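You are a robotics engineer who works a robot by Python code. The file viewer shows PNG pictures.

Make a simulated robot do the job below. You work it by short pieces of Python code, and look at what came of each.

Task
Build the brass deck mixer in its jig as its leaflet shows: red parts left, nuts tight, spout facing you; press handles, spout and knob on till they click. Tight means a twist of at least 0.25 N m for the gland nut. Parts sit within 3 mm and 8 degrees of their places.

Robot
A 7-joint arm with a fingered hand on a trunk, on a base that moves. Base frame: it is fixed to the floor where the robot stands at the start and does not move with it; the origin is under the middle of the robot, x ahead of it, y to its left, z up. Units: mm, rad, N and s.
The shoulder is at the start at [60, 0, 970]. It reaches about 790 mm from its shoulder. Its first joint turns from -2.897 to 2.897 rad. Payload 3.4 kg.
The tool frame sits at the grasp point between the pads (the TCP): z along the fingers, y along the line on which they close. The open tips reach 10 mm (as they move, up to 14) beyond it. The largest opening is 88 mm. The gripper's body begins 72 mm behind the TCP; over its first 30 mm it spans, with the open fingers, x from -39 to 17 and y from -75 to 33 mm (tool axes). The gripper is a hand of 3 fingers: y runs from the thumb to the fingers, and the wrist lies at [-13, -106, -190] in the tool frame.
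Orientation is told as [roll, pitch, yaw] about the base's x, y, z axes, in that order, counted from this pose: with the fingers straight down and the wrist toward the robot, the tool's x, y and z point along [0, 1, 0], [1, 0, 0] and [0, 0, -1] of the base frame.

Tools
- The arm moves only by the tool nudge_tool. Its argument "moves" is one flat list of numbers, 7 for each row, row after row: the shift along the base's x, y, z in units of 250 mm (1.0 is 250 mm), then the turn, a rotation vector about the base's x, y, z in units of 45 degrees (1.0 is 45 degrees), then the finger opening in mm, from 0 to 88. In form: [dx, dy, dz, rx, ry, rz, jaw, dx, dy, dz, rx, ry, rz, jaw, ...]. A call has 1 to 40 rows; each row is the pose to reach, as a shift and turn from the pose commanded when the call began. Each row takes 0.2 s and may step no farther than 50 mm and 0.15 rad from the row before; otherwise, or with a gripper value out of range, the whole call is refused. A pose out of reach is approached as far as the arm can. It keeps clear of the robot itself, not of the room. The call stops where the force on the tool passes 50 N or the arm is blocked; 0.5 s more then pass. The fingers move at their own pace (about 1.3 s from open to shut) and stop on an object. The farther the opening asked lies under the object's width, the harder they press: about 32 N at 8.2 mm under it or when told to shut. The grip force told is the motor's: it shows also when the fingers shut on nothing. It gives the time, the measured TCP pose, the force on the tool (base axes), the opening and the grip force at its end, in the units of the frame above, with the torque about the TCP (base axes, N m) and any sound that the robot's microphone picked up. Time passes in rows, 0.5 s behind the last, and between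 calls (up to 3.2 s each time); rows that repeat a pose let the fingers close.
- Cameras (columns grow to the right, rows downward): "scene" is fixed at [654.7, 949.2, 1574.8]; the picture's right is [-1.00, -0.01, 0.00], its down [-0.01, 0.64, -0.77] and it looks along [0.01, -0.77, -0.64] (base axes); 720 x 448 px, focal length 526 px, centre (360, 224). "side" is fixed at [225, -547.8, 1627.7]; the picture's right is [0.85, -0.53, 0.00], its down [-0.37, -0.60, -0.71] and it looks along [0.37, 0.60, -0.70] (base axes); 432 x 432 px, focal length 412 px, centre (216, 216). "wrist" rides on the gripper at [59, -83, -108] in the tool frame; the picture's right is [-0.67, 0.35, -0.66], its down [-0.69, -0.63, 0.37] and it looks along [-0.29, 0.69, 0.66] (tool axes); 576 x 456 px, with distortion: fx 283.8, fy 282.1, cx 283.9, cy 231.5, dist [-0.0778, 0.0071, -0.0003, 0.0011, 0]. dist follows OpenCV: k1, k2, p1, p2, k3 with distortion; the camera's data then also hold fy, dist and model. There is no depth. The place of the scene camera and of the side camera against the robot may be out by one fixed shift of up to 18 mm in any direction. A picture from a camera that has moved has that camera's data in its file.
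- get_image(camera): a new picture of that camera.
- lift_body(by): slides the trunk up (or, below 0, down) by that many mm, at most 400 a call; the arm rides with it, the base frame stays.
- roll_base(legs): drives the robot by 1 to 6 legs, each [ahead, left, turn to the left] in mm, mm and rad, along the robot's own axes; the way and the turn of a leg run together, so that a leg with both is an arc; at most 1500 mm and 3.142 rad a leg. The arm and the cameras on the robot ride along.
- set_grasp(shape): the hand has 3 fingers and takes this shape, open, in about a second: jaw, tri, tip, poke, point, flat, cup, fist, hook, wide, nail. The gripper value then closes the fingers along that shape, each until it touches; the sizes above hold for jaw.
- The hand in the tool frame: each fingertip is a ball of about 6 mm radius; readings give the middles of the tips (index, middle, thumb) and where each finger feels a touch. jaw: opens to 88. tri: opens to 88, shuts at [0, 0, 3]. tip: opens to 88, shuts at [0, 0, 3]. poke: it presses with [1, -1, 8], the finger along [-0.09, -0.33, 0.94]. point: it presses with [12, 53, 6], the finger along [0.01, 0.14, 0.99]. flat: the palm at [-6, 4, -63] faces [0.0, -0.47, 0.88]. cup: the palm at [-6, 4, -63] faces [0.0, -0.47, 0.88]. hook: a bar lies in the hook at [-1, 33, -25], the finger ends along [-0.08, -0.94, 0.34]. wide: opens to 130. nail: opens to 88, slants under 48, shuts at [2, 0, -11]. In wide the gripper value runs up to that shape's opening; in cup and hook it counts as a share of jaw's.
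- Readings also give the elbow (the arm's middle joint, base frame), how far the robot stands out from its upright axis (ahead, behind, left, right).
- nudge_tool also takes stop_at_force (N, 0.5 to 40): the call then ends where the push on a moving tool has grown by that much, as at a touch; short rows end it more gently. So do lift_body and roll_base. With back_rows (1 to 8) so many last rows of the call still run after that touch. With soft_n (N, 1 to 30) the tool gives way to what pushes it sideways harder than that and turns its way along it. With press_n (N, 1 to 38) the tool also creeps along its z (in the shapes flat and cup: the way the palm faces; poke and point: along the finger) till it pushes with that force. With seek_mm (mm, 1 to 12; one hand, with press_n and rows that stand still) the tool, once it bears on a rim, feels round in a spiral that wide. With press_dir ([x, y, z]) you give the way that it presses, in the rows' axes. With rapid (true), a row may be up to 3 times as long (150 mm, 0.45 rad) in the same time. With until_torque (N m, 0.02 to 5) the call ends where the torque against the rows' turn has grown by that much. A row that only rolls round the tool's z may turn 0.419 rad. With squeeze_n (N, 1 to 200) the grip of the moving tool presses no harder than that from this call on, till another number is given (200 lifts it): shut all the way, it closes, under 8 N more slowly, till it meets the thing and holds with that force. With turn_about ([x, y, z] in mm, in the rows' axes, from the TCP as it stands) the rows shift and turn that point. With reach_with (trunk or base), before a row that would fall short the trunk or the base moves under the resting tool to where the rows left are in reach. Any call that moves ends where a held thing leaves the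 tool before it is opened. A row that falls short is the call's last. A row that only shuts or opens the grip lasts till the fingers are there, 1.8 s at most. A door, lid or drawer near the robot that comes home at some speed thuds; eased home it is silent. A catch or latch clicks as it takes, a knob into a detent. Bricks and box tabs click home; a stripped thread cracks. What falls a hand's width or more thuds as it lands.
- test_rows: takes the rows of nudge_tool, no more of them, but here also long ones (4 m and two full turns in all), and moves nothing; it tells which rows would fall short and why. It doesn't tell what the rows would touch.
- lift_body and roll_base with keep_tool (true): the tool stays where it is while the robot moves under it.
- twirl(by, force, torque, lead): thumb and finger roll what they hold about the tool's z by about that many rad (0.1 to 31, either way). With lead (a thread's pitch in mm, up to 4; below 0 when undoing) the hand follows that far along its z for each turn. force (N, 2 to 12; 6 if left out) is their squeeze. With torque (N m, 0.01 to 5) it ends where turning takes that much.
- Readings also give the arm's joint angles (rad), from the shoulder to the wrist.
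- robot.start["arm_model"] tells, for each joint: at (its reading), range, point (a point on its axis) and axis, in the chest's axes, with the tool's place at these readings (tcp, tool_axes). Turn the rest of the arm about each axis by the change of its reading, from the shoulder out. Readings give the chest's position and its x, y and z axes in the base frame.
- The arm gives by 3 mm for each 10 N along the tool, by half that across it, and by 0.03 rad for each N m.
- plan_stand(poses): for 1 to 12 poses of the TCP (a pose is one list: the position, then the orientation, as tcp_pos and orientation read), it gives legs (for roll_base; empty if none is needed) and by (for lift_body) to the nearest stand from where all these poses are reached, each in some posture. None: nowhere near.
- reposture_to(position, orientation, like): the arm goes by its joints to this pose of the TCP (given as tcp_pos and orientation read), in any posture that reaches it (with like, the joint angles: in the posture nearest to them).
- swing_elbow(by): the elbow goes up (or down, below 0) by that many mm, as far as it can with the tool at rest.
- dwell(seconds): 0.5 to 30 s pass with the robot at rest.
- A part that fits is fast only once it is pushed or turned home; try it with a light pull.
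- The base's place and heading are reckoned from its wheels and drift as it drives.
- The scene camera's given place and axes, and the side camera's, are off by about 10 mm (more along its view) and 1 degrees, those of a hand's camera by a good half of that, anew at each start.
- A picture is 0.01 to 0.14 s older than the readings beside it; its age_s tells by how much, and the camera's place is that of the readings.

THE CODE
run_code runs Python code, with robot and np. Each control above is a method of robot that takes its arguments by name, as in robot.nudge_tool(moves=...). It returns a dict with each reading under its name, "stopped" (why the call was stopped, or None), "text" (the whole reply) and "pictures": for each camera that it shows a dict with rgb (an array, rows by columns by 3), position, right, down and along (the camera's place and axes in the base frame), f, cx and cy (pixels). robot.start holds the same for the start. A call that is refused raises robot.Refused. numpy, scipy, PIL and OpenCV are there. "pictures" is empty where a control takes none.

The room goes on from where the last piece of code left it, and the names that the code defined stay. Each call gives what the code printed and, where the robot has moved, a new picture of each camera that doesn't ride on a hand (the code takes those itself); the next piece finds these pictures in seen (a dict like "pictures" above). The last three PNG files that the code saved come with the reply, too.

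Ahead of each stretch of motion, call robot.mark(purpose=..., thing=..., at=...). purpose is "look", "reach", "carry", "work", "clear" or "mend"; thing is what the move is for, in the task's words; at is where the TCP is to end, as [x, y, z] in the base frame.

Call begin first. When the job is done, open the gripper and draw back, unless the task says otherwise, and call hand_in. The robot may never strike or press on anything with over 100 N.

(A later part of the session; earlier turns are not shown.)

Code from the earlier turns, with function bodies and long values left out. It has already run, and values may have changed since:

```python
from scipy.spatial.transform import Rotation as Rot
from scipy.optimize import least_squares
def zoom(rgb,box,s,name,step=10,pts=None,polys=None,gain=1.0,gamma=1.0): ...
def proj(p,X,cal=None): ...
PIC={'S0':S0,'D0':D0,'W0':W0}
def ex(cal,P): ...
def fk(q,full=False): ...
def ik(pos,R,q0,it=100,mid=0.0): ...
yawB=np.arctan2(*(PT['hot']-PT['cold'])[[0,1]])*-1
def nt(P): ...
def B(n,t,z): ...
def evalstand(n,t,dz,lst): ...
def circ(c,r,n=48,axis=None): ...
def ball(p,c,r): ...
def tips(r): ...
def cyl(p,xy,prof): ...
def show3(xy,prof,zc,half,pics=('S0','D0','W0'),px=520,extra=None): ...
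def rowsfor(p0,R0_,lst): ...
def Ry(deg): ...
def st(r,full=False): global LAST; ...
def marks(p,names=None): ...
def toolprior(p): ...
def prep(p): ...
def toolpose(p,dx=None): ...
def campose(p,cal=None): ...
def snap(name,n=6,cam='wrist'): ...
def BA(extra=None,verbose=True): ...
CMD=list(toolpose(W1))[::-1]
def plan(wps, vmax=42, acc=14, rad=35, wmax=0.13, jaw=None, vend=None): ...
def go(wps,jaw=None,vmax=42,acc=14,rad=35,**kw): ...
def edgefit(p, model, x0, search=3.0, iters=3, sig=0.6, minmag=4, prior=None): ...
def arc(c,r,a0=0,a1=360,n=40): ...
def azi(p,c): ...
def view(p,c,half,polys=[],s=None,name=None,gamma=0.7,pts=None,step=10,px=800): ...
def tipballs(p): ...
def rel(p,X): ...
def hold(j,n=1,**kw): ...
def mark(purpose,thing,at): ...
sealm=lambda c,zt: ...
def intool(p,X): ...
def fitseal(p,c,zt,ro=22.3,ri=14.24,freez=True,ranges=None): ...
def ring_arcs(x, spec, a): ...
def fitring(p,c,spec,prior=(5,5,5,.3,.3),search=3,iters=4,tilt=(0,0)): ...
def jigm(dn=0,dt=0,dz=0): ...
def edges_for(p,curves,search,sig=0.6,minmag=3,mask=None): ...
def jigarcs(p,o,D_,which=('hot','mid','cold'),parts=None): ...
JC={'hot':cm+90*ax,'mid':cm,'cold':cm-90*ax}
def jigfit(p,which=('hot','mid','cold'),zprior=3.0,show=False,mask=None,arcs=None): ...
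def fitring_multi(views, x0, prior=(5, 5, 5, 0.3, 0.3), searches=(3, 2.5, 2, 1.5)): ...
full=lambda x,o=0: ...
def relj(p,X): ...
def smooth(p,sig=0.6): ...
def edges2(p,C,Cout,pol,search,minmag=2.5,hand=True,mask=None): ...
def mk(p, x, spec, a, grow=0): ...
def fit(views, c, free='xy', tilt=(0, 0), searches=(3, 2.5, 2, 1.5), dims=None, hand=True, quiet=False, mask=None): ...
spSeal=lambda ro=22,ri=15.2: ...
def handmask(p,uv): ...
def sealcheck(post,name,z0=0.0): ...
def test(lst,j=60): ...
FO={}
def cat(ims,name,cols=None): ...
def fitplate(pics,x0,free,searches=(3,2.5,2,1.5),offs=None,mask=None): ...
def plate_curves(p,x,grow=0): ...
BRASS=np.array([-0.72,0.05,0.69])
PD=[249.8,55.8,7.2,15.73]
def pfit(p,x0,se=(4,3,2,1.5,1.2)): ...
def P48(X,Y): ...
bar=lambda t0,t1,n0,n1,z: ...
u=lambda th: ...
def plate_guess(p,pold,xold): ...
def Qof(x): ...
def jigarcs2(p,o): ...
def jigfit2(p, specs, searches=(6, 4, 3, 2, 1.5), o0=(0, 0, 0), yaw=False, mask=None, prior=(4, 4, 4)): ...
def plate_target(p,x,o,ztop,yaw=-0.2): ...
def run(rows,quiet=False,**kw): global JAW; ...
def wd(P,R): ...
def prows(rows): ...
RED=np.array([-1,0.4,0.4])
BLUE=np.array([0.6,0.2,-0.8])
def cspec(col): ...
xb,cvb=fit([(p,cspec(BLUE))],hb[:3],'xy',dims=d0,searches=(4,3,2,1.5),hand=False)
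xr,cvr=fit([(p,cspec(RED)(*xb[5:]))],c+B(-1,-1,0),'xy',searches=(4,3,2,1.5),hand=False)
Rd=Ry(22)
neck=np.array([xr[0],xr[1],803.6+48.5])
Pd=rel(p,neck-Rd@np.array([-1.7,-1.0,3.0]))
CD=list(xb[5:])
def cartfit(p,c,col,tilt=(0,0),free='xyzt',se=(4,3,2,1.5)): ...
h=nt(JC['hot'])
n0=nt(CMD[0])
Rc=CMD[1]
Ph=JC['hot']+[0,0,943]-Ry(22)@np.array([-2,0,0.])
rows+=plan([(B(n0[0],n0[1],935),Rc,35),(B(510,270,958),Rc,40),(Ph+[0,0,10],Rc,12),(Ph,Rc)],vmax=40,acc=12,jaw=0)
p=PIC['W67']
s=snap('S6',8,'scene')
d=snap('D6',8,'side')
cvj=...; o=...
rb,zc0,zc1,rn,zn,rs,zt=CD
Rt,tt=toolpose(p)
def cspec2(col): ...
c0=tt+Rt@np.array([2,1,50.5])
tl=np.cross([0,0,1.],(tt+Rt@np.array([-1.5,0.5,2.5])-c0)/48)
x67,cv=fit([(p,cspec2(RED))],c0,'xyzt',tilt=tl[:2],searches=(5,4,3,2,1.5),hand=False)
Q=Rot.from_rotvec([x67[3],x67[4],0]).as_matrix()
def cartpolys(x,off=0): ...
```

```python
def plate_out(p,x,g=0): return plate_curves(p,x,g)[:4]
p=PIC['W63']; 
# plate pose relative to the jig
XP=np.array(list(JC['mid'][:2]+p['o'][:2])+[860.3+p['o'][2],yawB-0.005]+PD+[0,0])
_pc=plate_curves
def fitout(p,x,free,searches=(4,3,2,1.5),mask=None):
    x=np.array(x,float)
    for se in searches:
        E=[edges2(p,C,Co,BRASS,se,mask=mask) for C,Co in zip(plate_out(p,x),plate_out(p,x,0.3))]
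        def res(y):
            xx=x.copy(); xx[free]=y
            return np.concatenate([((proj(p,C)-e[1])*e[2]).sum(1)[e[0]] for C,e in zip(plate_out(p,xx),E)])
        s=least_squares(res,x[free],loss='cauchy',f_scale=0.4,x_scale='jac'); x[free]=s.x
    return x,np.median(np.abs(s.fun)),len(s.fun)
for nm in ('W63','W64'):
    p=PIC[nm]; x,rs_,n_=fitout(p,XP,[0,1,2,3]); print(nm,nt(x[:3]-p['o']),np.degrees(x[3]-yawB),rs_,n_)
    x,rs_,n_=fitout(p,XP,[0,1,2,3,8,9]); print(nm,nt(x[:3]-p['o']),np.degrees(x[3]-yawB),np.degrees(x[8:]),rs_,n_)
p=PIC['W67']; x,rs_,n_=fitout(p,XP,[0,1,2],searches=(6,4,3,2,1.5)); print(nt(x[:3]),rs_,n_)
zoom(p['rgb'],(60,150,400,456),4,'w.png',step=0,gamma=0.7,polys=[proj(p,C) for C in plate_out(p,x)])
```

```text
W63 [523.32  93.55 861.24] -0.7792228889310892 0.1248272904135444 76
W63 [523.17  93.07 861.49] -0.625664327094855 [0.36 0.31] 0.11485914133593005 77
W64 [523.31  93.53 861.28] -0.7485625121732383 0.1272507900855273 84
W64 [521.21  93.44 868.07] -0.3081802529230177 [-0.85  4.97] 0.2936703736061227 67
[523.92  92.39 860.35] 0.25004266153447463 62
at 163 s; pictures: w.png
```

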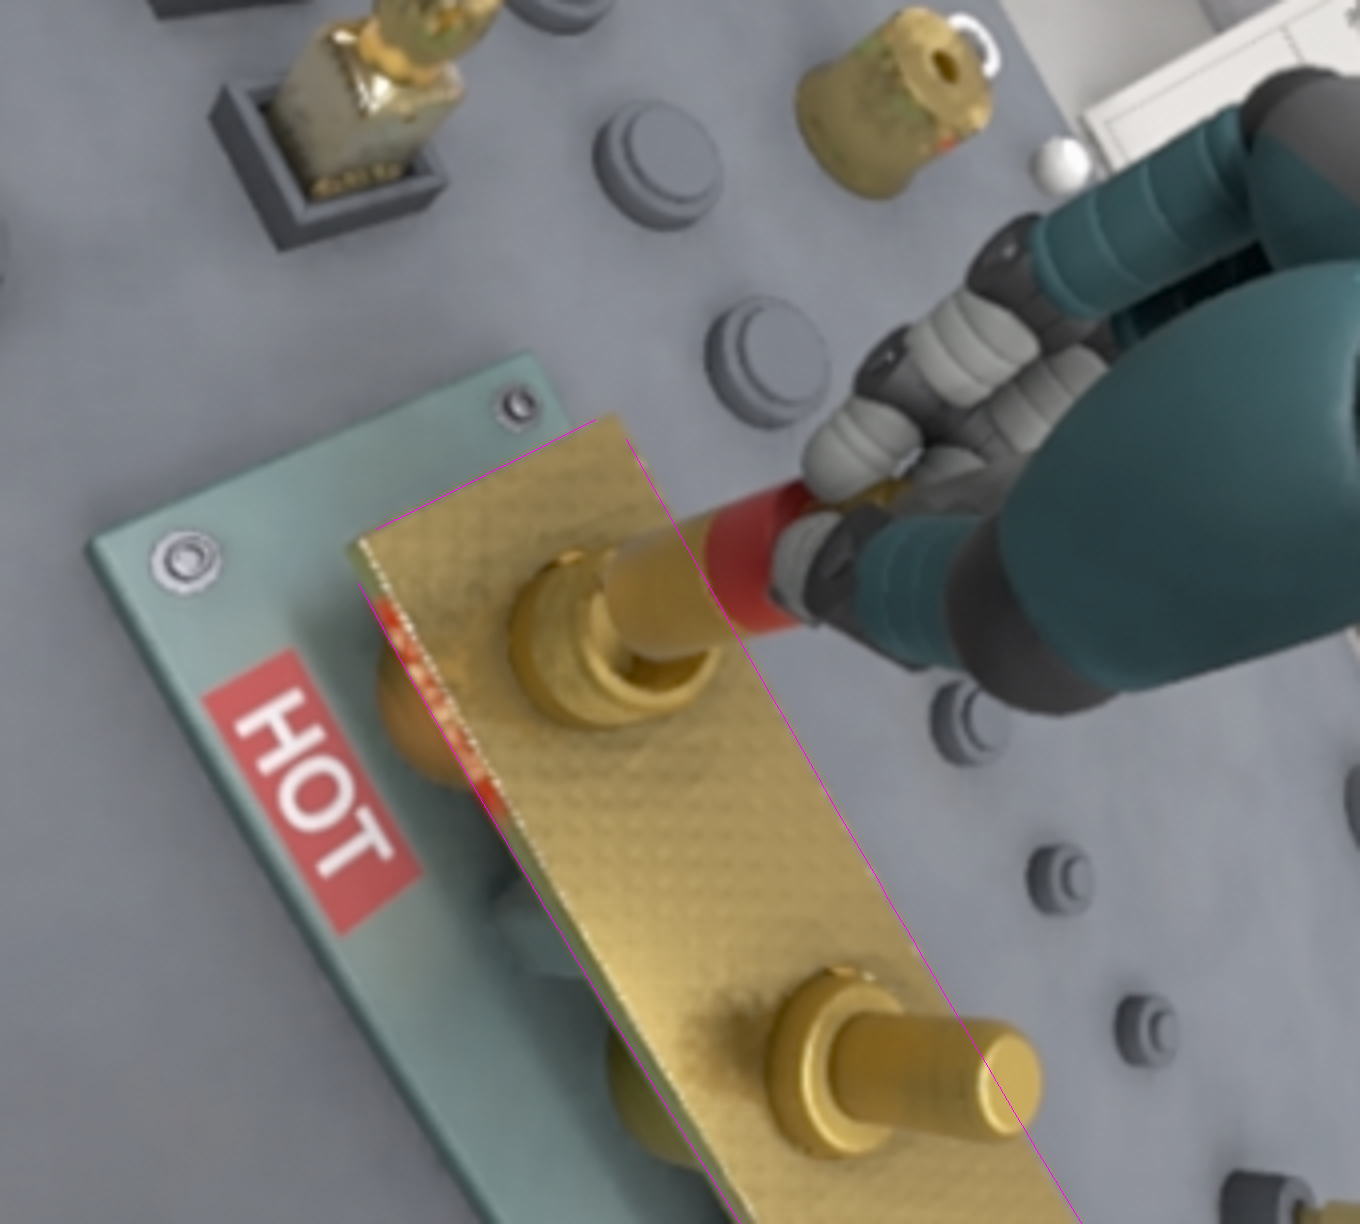

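```python
XP=np.array(list(B(523.31,93.54,861.26))+[yawB-np.radians(0.76)]+PD+[0,0])
def jigfit3(p,specs={},searches=(5,4,3,2,1.5),o0=(0,0,0),mask=None,prior=(2,2,1.5),quiet=False):
    x=np.array(list(o0)+[0.]); az={k:azi(p,JC[k]) for k in specs}
    def cur(x,g=0):
        Rz=Rot.from_euler('z',x[3]); xp=XP.copy(); xp[:3]+=x[:3]; xp[3]+=x[3]
        L=plate_out(p,xp,g)
        for k,sp in specs.items():
            c=JC['mid']+Rz.apply(JC[k]-JC['mid'])+x[:3]
            L+=mk(p,np.array(list(c)+[0,0]),sp,az[k],g)
        return L
    pol=[BRASS]*4+[s[-1] for sp in specs.values() for s in sp]
    for se in searches:
        E=[edges2(p,C,Co,pl,se,mask=mask) for C,Co,pl in zip(cur(x),cur(x,0.3),pol)]
        def res(y):
            r=[]
            for C,e in zip(cur(y),E):
                if len(C)!=len(e[0]): C=np.stack([np.interp(np.linspace(0,1,len(e[0])),np.linspace(0,1,len(C)),C[:,k]) for k in range(3)],1)
                r.append(((proj(p,C)-e[1])*e[2]).sum(1)[e[0]])
            return np.concatenate(r+[y[:3]*0.3/np.array(prior),[y[3]*60]])
        s=least_squares(res,x,loss='cauchy',f_scale=0.4,x_scale=[1,1,1,0.01]); x=s.x
    p['o']=x[:3].copy(); p['oy']=x[3]
    p['post']={k:JC['mid']+Rot.from_euler('z',x[3]).apply(JC[k]-JC['mid'])+x[:3] for k in JC}
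    if not quiet: print('jig offset nt',nt(x[:3]),'yaw %.2f'%np.degrees(x[3]),'res %.2f n %d'%(np.median(np.abs(s.fun)),len(s.fun)),'tool rel. jig',nt(toolpose(p)[1]-x[:3]),'cmd',nt(p['cmd'][0]))
    return x,cur(x)
SPIG=[('L',9,874,9,902,1,-1),('L',9,874,9,902,-1,-1),(9,869.9,-60,60,1)]
p=PIC['W67']
o,cvj=jigfit3(p,{'hot':[(11.49,883.6,20,120,1)],'mid':[('L',9,885,9,902,1,0),('L',9,885,9,902,-1,0),(9,869.9,-60,60,1)]})
def fitp(views,x0,prior,searches=(4,3,2,1.5),hand=False,mask=None):
    # like fit, all of xyz+tilt free, with a prior function of x
    views=[tuple(v)+(np.zeros(3),1.)[len(v)-2:] for v in views]; x=np.array(x0,float); az=[azi(v[0],x[:3]) for v in views]
    def cur(x,i,g=0): xx=x.copy(); xx[:3]+=views[i][2]; return mk(views[i][0],xx,views[i][1],az[i],g)
    for se in searches:
        E=[[edges2(v[0],C,Co,s[-1],se if v[0]['cam']=='wrist' else max(1,se/2),hand=hand,mask=mask if v[0]['cam']=='wrist' else None) for C,Co,s in zip(cur(x,i),cur(x,i,0.3),v[1])] for i,v in enumerate(views)]
        def res(y):
            r=[]
            for i,v in enumerate(views):
                for C,e in zip(cur(y,i),E[i]):
                    z=((proj(v[0],C)-e[1])*e[2]).sum(1)[e[0]]; r.append(0.4*np.sign(z)*np.sqrt(np.log1p((z/0.4)**2))*v[3])
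            return np.concatenate(r+[prior(y)])
        s=least_squares(res,x,x_scale=[1,1,1,0.02,0.02]); x=s.x
    nz=Rot.from_rotvec([x[3],x[4],0]).apply([0,0,1.])
    print('fitp nt',nt(x[:3]),'tilt(nt)',np.degrees(nt(nz)[:2]),'in tool',intool(views[0][0],x[:3]+views[0][2]),'res %.2f n %d'%(np.median(np.abs(s.fun)),len(s.fun)),'prior',prior(x))
    return x,[cur(x,i) for i in range(len(views))]
ax=lambda x,h:x[:3]+Rot.from_rotvec([x[3],x[4],0]).apply([0,0,h])
def cartfit2(p,s,d,post,col,x0,hgrip=47.5):
    fs=[('L',rb,4,rb,zc1-4,1,0),('L',rb,4,rb,zc1-4,-1,0),(rb,zc0,-60,60,col)]
    po=p['post'][post]-JC[post]
    pri=lambda x:(intool(p,ax(x,hgrip))-[-1.3,0.2,2.7])*np.array([0.8,0.8,1.5])
    return fitp([(p,cspec2(col)),(s,fs,FO[post,'scene']-po,0.7),(d,fs,FO[post,'side']-po,0.7)],x0,pri)
x0=np.array(list(tt+Rt@np.array([1.5,0.5,50]))+[0,0]); x0[3:]=np.cross([0,0,1.],(tt+Rt@np.array([-1.3,0.2,2.7])-x0[:3])/47.5)[:2]
x67,cv=cartfit2(p,s,d,'hot',RED,x0)
print('bottom rel post',nt(x67[:3]-p['post']['hot']),'z25',nt(ax(x67,25)-p['post']['hot']))
cat([zoom(p['rgb'],(150,230,370,350),7,None,step=0,gamma=0.7,polys=[proj(p,C) for C in cv[0]+cvj+cartpolys(x67)[2:]])],'w.png',1)
cat([view(s,x67[:3]+[0,0,25],55,px=750,step=0,polys=cartpolys(x67,FO['hot','scene']-o[:3])),view(d,x67[:3]+[0,0,25],55,px=750,step=0,polys=cartpolys(x67,FO['hot','side']-o[:3]))],'a.png')
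```

```text
jig offset nt [-0.16 -1.22 -0.04] yaw 0.03 res 0.12 n 154 tool rel. jig [522.11 186.75 941.  ] cmd [522.85 185.03 943.  ]
fitp nt [521.33 186.42 890.68] tilt(nt) [ 1.48 -2.71] in tool [ 1.07 -0.08 50.29] res 0.19 n 288 prior [-0.14 -0.11  0.23]
bottom rel post [ -2.07   4.47 890.71] z25 [ -1.42   3.29 915.68]
at 163 s; pictures: w.png, a.png
```

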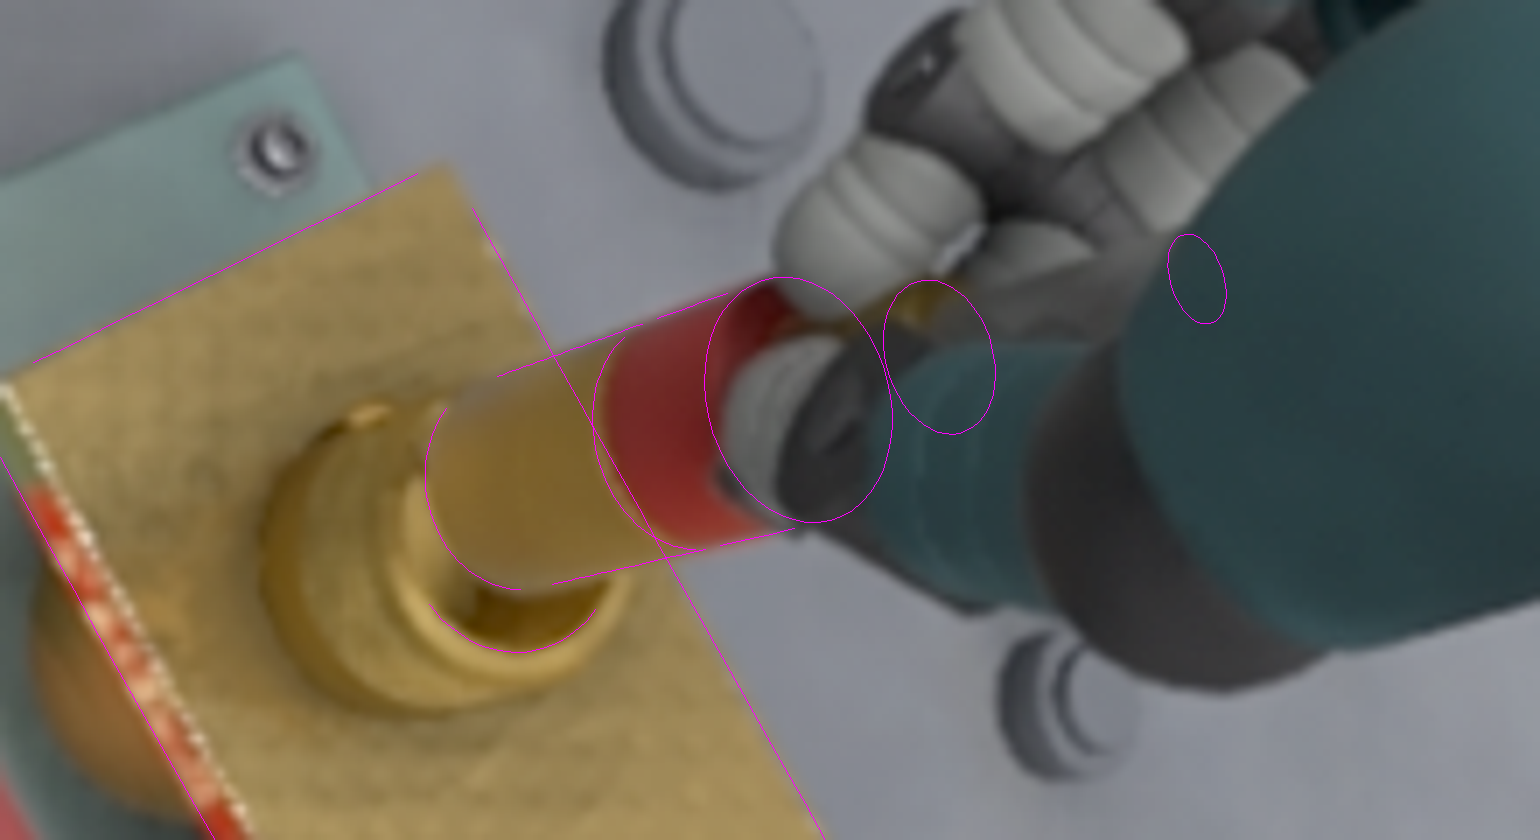

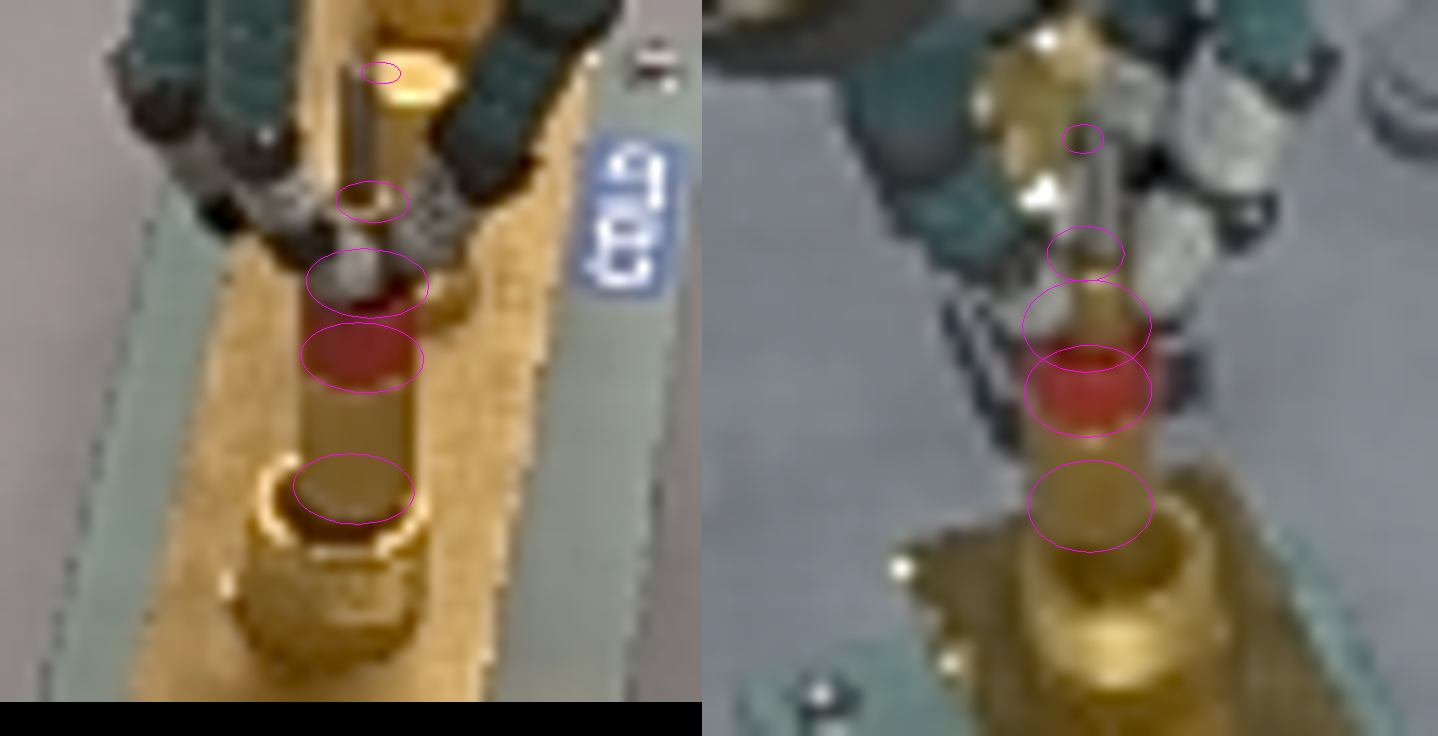

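```python
def cartfit2(p,s,d,post,col,x0,hgrip=47.5,se=(4,3,2,1.5)):
    fs=[('L',rb,4,rb,zc1-4,1,0),('L',rb,4,rb,zc1-4,-1,0),(rb,zc0,-60,60,col),('L',rs,60,rs,76,1,0),('L',rs,60,rs,76,-1,0)]
    po=p['post'][post]-JC[post]
    pri=lambda x:(intool(p,ax(x,hgrip))-[-1.3,0.2,2.7])*np.array([0.4,0.4,0.5])
    return fitp([(p,cspec2(col)),(s,fs,FO[post,'scene']-po,1.0),(d,fs,FO[post,'side']-po,0.7)],x0,pri,searches=se)
x0=x67.copy(); x0[:3]+=B(-1.2,0,0.8); x0[3:]=np.cross([0,0,1.],B(np.radians(5.2),np.radians(-1.5),1))[:2]
x67,cv=cartfit2(p,s,d,'hot',RED,x0,se=(3,2,1.5))
print('bottom rel post',nt(x67[:3]-p['post']['hot']),'z25',nt(ax(x67,25)-p['post']['hot']))
cat([zoom(p['rgb'],(150,230,370,350),7,None,step=0,gamma=0.7,polys=[proj(p,C) for C in cv[0]+cartpolys(x67)[2:]])],'w.png',1)
cat([view(s,x67[:3]+[0,0,25],55,px=750,step=0,polys=cartpolys(x67,FO['hot','scene']-o[:3])+[circ(JC['hot']+FO['hot','scene']+[0,0,883.6],12.4),circ(JC['mid']+FO['hot','scene']+[0,0,904.5],8)]),view(d,x67[:3]+[0,0,25],55,px=750,step=0,polys=cartpolys(x67,FO['hot','side']-o[:3])+[circ(JC['hot']+FO['hot','side']+[0,0,883.6],12.4)])],'a.png')
```

```text
fitp nt [520.48 186.96 889.54] tilt(nt) [ 4.36 -3.92] in tool [ 1.88 -0.66 51.43] res 0.17 n 345 prior [-0.48  0.45  0.73]
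bottom rel post [ -2.91   5.01 889.58] z25 [ -1.01   3.29 914.45]
at 163 s; pictures: w.png, a.png
```

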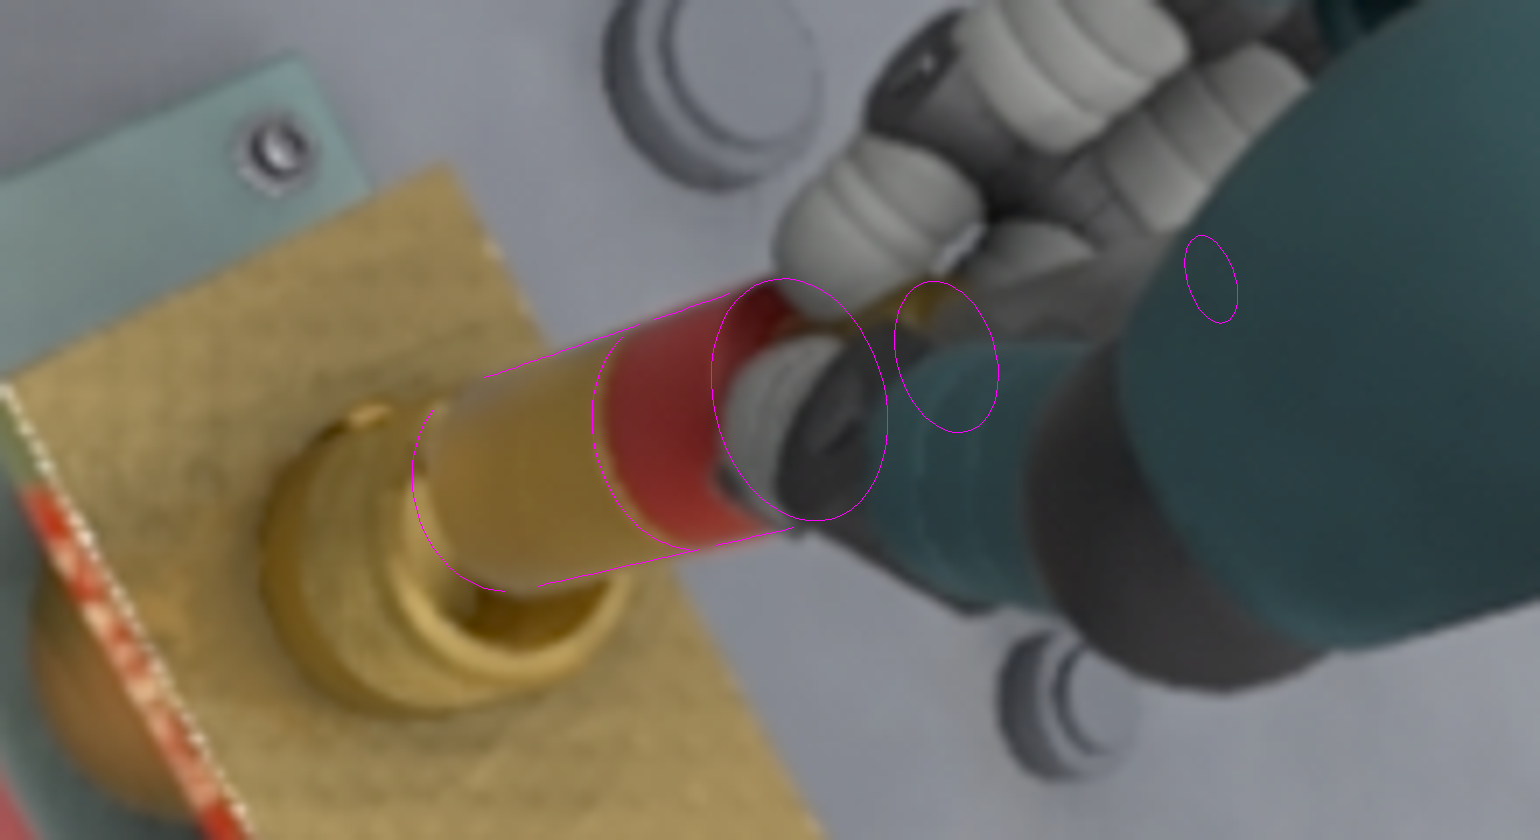

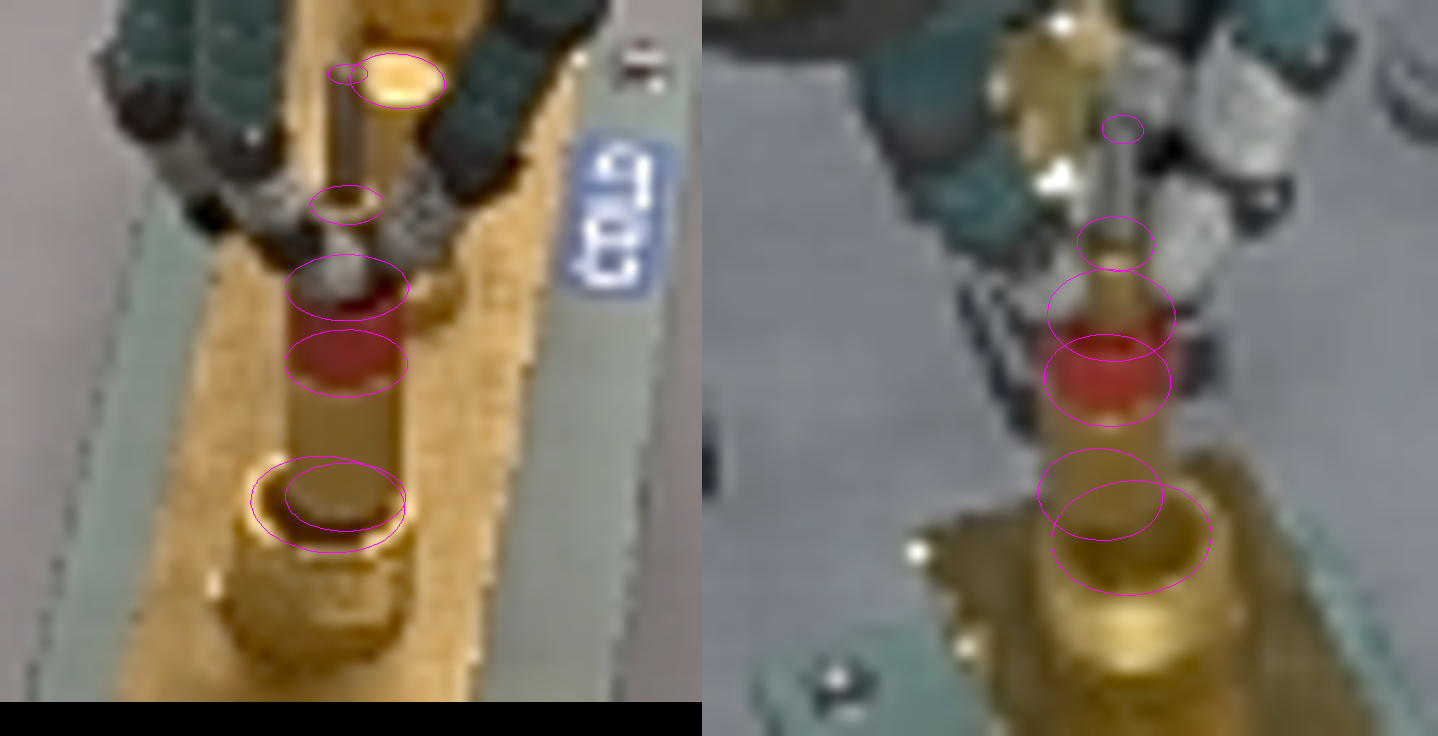

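```python
def upright_target(p,x,target,h=0,k=1.0):
    # pose command that stands the part (x: foot + tilt) upright with its axis point h at target
    Rt,tt=toolpose(p); dR=Rot.from_rotvec([-k*x[3],-k*x[4],0]).as_matrix()
    Pd=np.asarray(target)-dR@(ax(x,h)-tt)
    return rel(p,Pd),dR@p['cmd'][1]
xa=x67.copy(); xa[:3]=p['post']['hot']+B(-2.6,4.7,890.1)
Pd,Rd=upright_target(p,xa,p['post']['hot']+[0,0,886.5],k=0.85)
print(nt(Pd))
r=go([(Pd,Rd)],vmax=6,acc=3)
p=snap('W68'); s=snap('S7',8,'scene'); d=snap('D7',8,'side')
o,cvj=jigfit3(p,{'mid':[('L',9,885,9,902,1,0),('L',9,885,9,902,-1,0),(9,869.9,-60,60,1)]})
def carry_guess(p,pold,xold):
    R1,t1=toolpose(p); Ro,to=toolpose(pold); f=lambda X:t1+R1@(Ro.T@(X-to))
    a,b=f(xold[:3]),f(ax(xold,50)); return np.array(list(a)+list(np.cross([0,0,1.],(b-a)/50)[:2]))
x68,cv=cartfit2(p,s,d,'hot',RED,carry_guess(p,PIC['W67'],xa),se=(3,2,1.5))
print('bottom rel post',nt(x68[:3]-p['post']['hot']),'z25',nt(ax(x68,25)-p['post']['hot']))
def showcart(p,s,d,x,cv,post):
    po=p['post'][post]-JC[post]
    cat([zoom(p['rgb'],(150,230,370,350),6,None,step=0,gamma=0.7,polys=[proj(p,C) for C in cv[0]+[circ(p['post'][post]+[0,0,883.6],11.5)]])],'w.png',1)
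    cat([view(q,x[:3]+[0,0,25],55,px=750,step=0,polys=cartpolys(x,FO[post,q['cam']]-po)) for q in (s,d)],'a.png')
showcart(p,s,d,x68,cv,'hot')
```

```text
[522.15 183.3  939.35]
t=164.0 pos=[546.5  90.1 936.5] nt=[522.2 184.7] ori=[-4.1 -1.7 21.9] F=[-0.2, 1.2, -0.9] T=[0.02, -0.01, 0.01] gap=6.0 ff=8.8 tips [[5.5, 6.4, 2.3], [-8.3, 9.3, 2.5], [1.5, -8.2, 1.3]] | touch: [[1.3, 3.7, 1.6], [-6.9, 5.6, 2.9], [-1.6, -4.2, 1.4]] ; joints allow a turn about the tool's z of: [0.175, -2.967] | stopped: None
   cmd nt [522.15 183.3  939.35] err [ 0.26  1.43 -2.85] rows 2 q [0.281, -0.581, 0.218, 2.32, 0.337, 0.738, -0.457] chest z 908.5
jig offset nt [-0.94 -1.33 -0.72] yaw -0.06 res 0.13 n 130 tool rel. jig [522.69 185.6  937.57] cmd [522.15 183.3  939.35]
fitp nt [523.65 183.28 885.49] tilt(nt) [ 0.5  -1.76] in tool [ 2.1  -0.27 51.36] res 0.19 n 326 prior [-0.62  0.36  0.72]
bottom rel post [  0.89   1.43 886.21] z25 [  1.11   0.67 911.2 ]
at 164 s; pictures: scene, side, w.png, a.png
```

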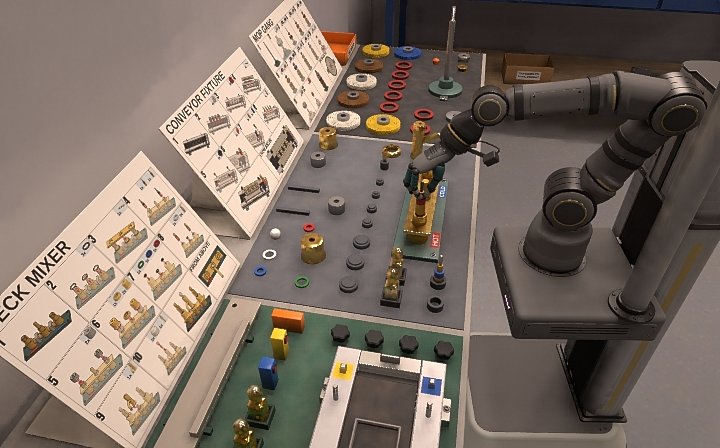

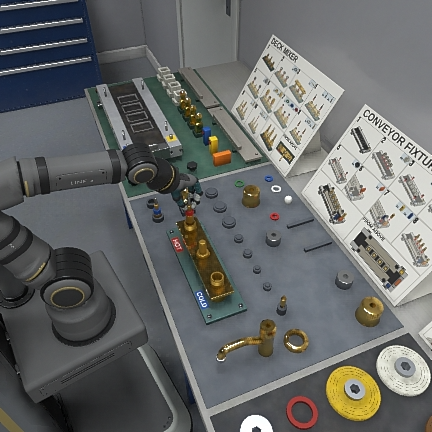

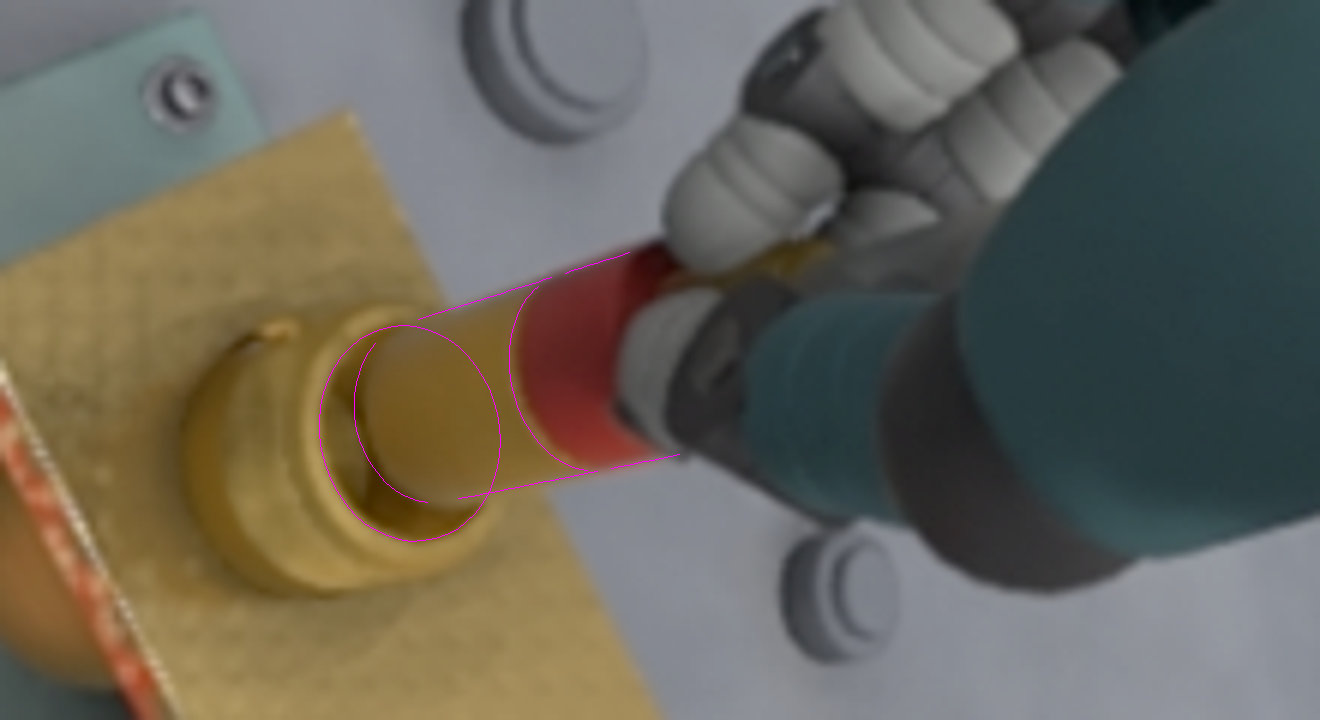

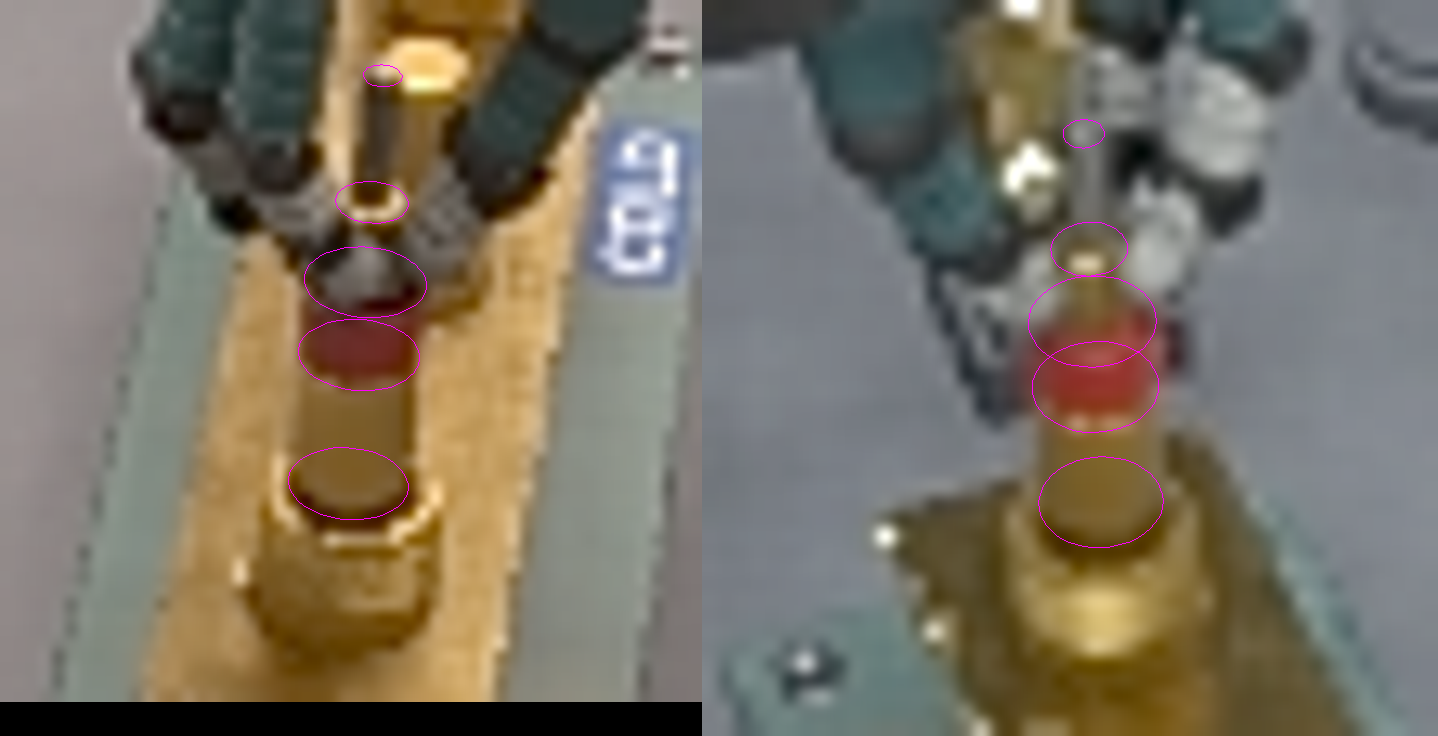

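```python
P0=CMD[0]+B(-0.6,-1.2,0); Rc=CMD[1]
rows=[(P0-[0,0,z],Rc,0) for z in (0.5,3,7,12,17,22,26,29,32)]
r=run(rows,stop_at_force=4)
p=snap('W69',4)
zoom(p['rgb'],(150,210,370,350),6,'w.png',step=0,gamma=0.7)
```

```text
t=166.7 pos=[546.   88.6 908.6] nt=[521.9 183.2] ori=[-4.1 -1.8 21.9] F=[-0.4, 1.4, 1.4] T=[0.01, -0.04, 0.03] gap=6.1 ff=9.4 tips [[5.5, 6.4, 2.3], [-10.5, 8.1, 3.1], [1.5, -8.2, 1.3]] | touch: [[2.5, 4.4, 3.0], [-7.1, 5.9, 3.4], [-1.3, -4.2, 1.9]] ; joints allow a turn about the tool's z of: [0.175, -2.967] ; stopped in row 9: the force on the tool changed by as much as was asked; the commanded pose now lies on the row's line, as far along as the tool got | stopped: stopped in row 9: the force on the tool changed by as much as was asked; the commanded pose now lies on the row's line, as far along as the tool got
   cmd nt [521.93 183.18 908.6 ] err [0. 0. 0.] rows 9 q [0.258, -0.567, 0.208, 2.405, 0.354, 0.641, -0.483] chest z 908.5
at 167 s; pictures: scene, side, w.png
```

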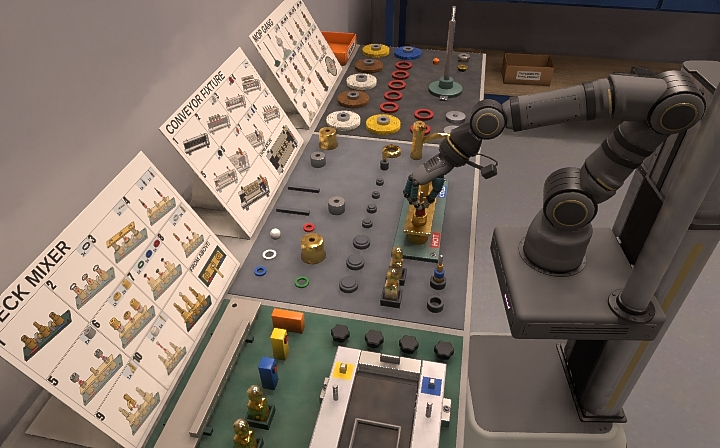

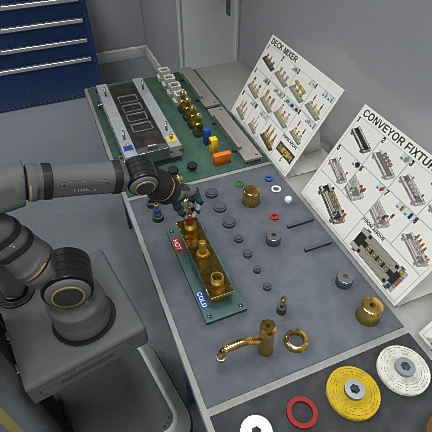

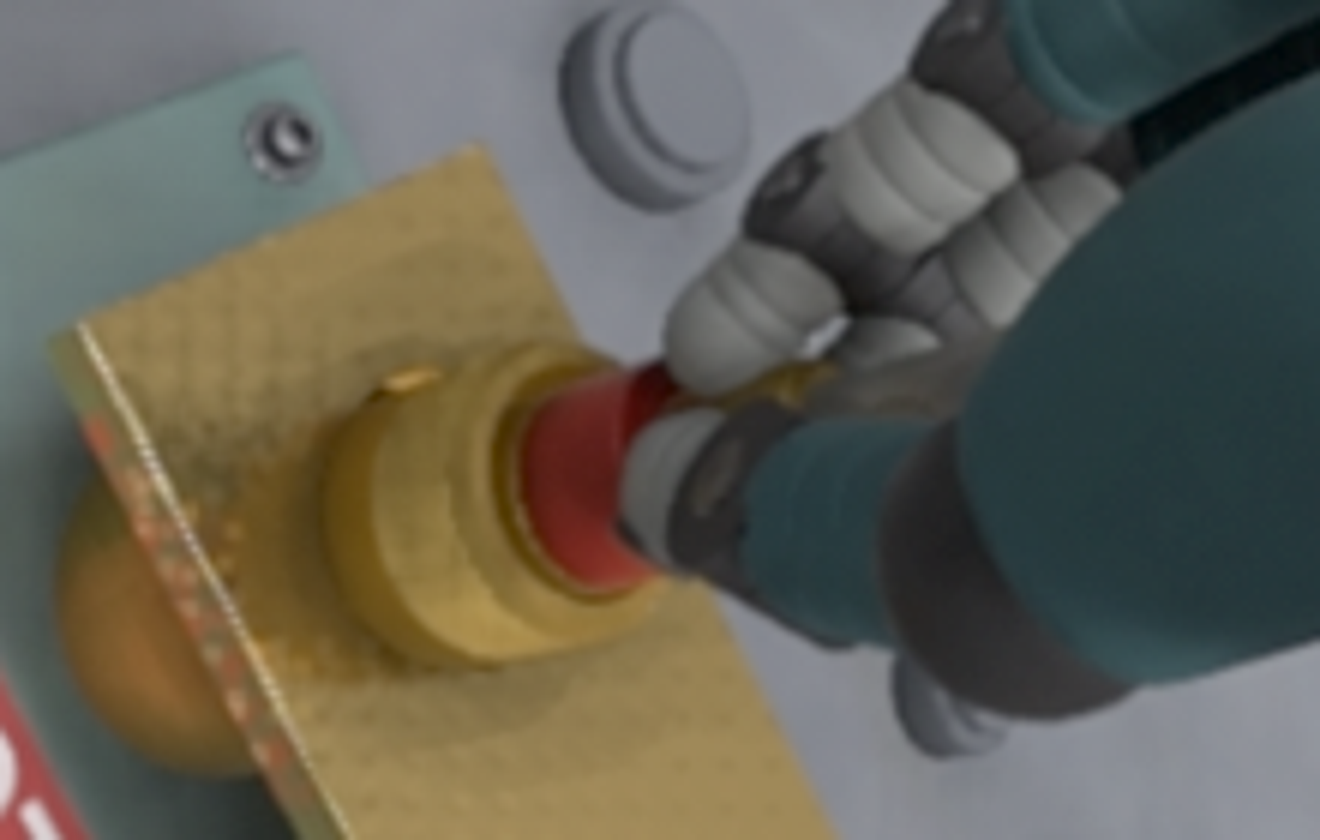

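```python
cB=nt(xb[:3]); print(cB)
mark("clear","red cartridge",B(520,190,945))
pc=CMD[0].copy(); Rc=CMD[1]
rows=[(pc+[0,0,1],Rc,24),(pc+[0,0,3],Rc,36),(pc+[0,0,14],Rc,38),(pc+B(-1,3,30),Ry(22),38),(pc+B(-2,8,38),Ry(22),38)]
r=run(rows)
PIC['W70']=snap('W70',4)
mark("reach","blue cartridge",B(cB[0],cB[1],855))
Pg=B(cB[0],cB[1],866)-Ry(22)@np.array([-2.3,0.8,0])
rows=plan([(B(512,245,935),Ry(22),30),(Pg+B(3,-4,45),Ry(22),20),(Pg,Ry(22))],vmax=40,acc=13,jaw=lambda u:np.interp(u,[0,2,3],[38,38,34]))
prows(rows)
r=run(rows)
p=snap('W71')
xb2,cv=fit([(p,[(rb,zc0,-70,70,BLUE),('L',rb,zc0+1,rb,zc1-4,-1,BLUE),(rn,zc1,-70,20,-BLUE),(15.83,0,-70,70,1),(15.83,14.57,-70,70,-1),('L',rn,zc1+3,rn,zn-2,-1,BRASS),(rs,zn,-60,30,-BRASS)])],xb[:3],'xyz',searches=(5,4,3,2,1.5),hand=False)
zoom(p['rgb'],(150,210,370,350),6,'w.png',step=0,gamma=0.7,polys=[proj(p,C) for C in cv[0]])
```

```text
[467.82 301.6  803.6 ]
t=168.4 pos=[544.8  95.2 946.4] nt=[519.6 189.5] ori=[-0.2 -0.6 22.3] F=[-0.2, 0.0, -1.4] T=[0.0, -0.01, 0.0] gap=37.2 ff=0.0 tips [[4.6, 24.7, 3.0], [-8.8, 25.2, 4.5], [-0.2, -24.9, 2.1]] | joints allow a turn about the tool's z of: [0.349, -2.618] | stopped: None
   cmd nt [519.93 191.18 946.6 ] err [-0.64 -1.63 -0.2 ] rows 5 q [0.251, -0.555, 0.173, 2.272, 0.367, 0.806, -0.457] chest z 908.5
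[518.6 200.4 944.6] yaw 22.0 j 38 wd 209
[515.3 221.9 939.9] yaw 22.0 j 38 wd 211
[504.2 252.5 931. ] yaw 22.0 j 38 wd 214
[483.5 281.3 919. ] yaw 22.0 j 38 wd 212
[468.6 300.2 897.5] yaw 22.0 j 37 wd 213
[466.8 302.6 875.4] yaw 22.0 j 35 wd 213
[466.2 303.4 866. ] yaw 22.0 j 34 wd 213
t=171.0 pos=[509.9 215.3 866.2] nt=[464.1 301.6] ori=[-0.2 -0.6 22.3] F=[-0.5, 0.0, 1.1] T=[-0.01, 0.03, -0.01] gap=34.2 ff=0.0 tips [[4.8, 23.5, 3.2], [-9.0, 22.9, 4.2], [0.1, -23.6, 1.9]] | joints allow a turn about the tool's z of: [0.0, -3.142] | stopped: None
   cmd nt [466.21 303.43 866.  ] err [-2.39 -1.47  0.2 ] rows 7 q [-0.037, -0.529, 0.461, 2.484, 0.08, 0.506, 0.248] chest z 909.1
fit nt [468.59 302.26 803.92]  in tool [-0.97  3.79 62.06]  res 0.12 n 171
at 171 s; pictures: scene, side, w.png
```

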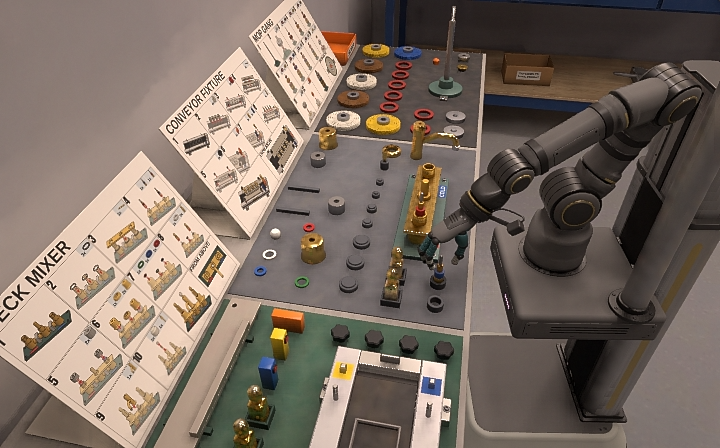

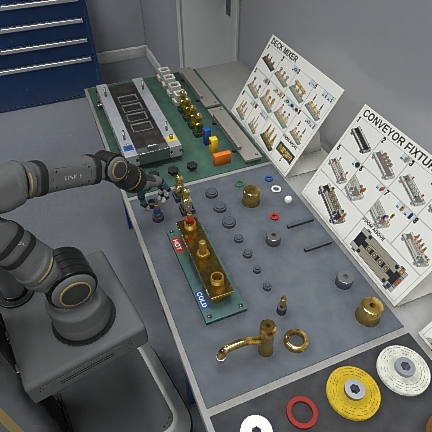

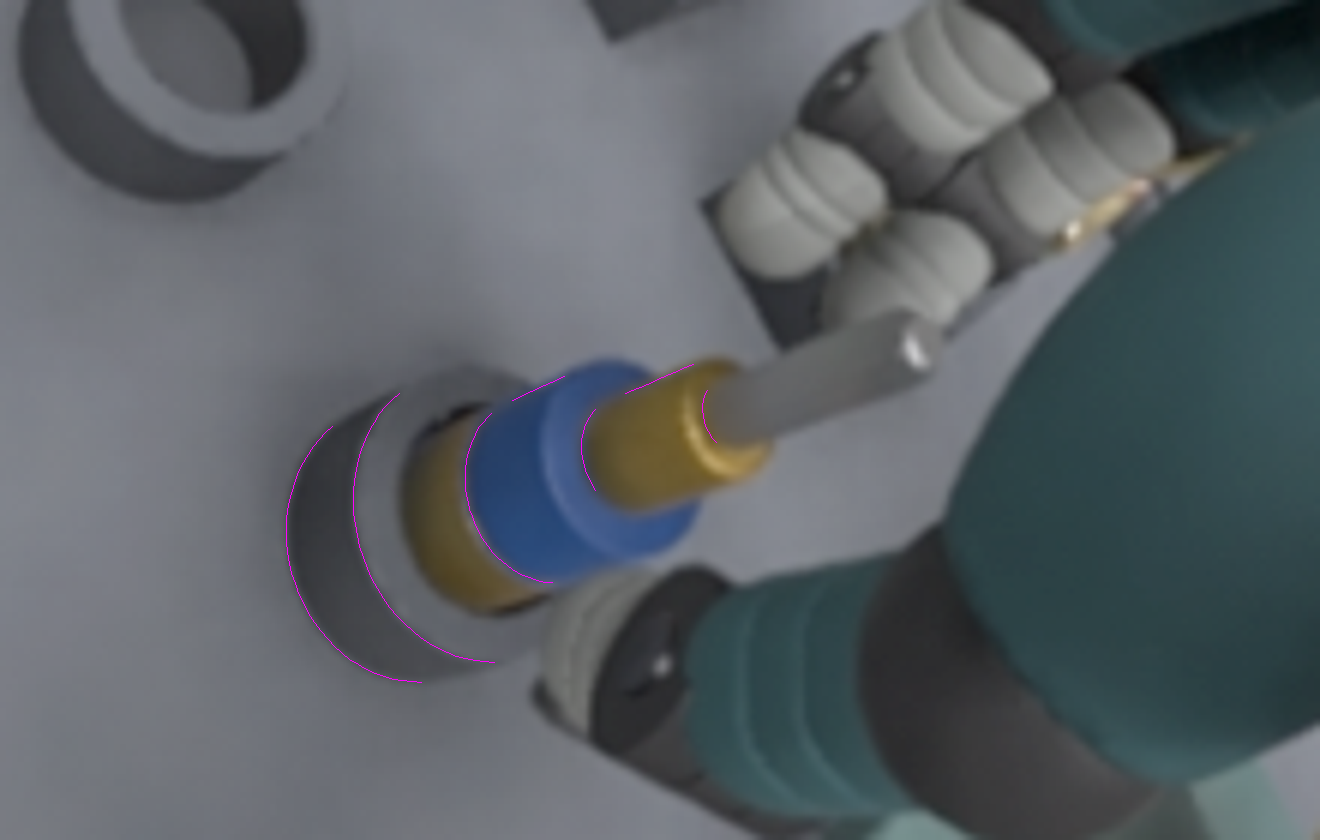

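```python
Rt,tt=toolpose(p); Rd=Ry(22); Rc=Rd@Rt.T@CMD[1]
neck=xb2[:3]+[0,0,49.3]
Pd=rel(p,neck-Rd@np.array([-2.2,1.0,3.0])); print(nt(Pd))
rows=plan([(Pd,Rc)],jaw=lambda u:34-10*u,vmax=10,acc=5)
r=run(rows)
r=hold(0,5,squeeze_n=9)
p=snap('W72')
zoom(p['rgb'],(190,210,370,330),7,'w.png',step=0,gamma=0.7)
```

```text
[469.08 305.7  856.29]
t=172.1 pos=[513.7 216.  854. ] nt=[467.7 302.9] ori=[-0.1 -0.1 21.9] F=[0.5, 0.5, -0.1] T=[-0.01, 0.02, 0.0] gap=23.5 ff=0.0 tips [[5.2, 15.1, 3.4], [-8.8, 17.1, 3.6], [0.0, -17.1, 2.1]] | joints allow a turn about the tool's z of: [0.349, -3.142] | stopped: None
   cmd nt [469.08 305.7  856.29] err [-1.81 -2.49 -2.29] rows 2 q [-0.01, -0.485, 0.49, 2.482, 0.066, 0.476, 0.272] chest z 909.1
t=173.8 pos=[513.7 216.  853.7] nt=[467.7 302.9] ori=[-0.1  0.1 21.9] F=[-0.3, 0.2, 0.2] T=[0.01, -0.01, -0.03] gap=6.9 ff=5.6 tips [[5.4, 6.6, 2.4], [-8.8, 8.0, 2.9], [1.0, -10.4, 2.1]] | mean force: [0.23, -0.14, 0.13] ; touch: [[0.5, 3.8, 2.7], [-5.9, 4.5, 3.3], [-1.7, -6.0, 1.3]] ; joints allow a turn about the tool's z of: [0.349, -3.142] | stopped: None
   cmd nt [469.08 305.7  856.29] err [-1.81 -2.49 -2.59] rows 5 q [-0.01, -0.485, 0.49, 2.482, 0.066, 0.475, 0.272] chest z 909.1
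at 174 s; pictures: scene, side, w.png
```

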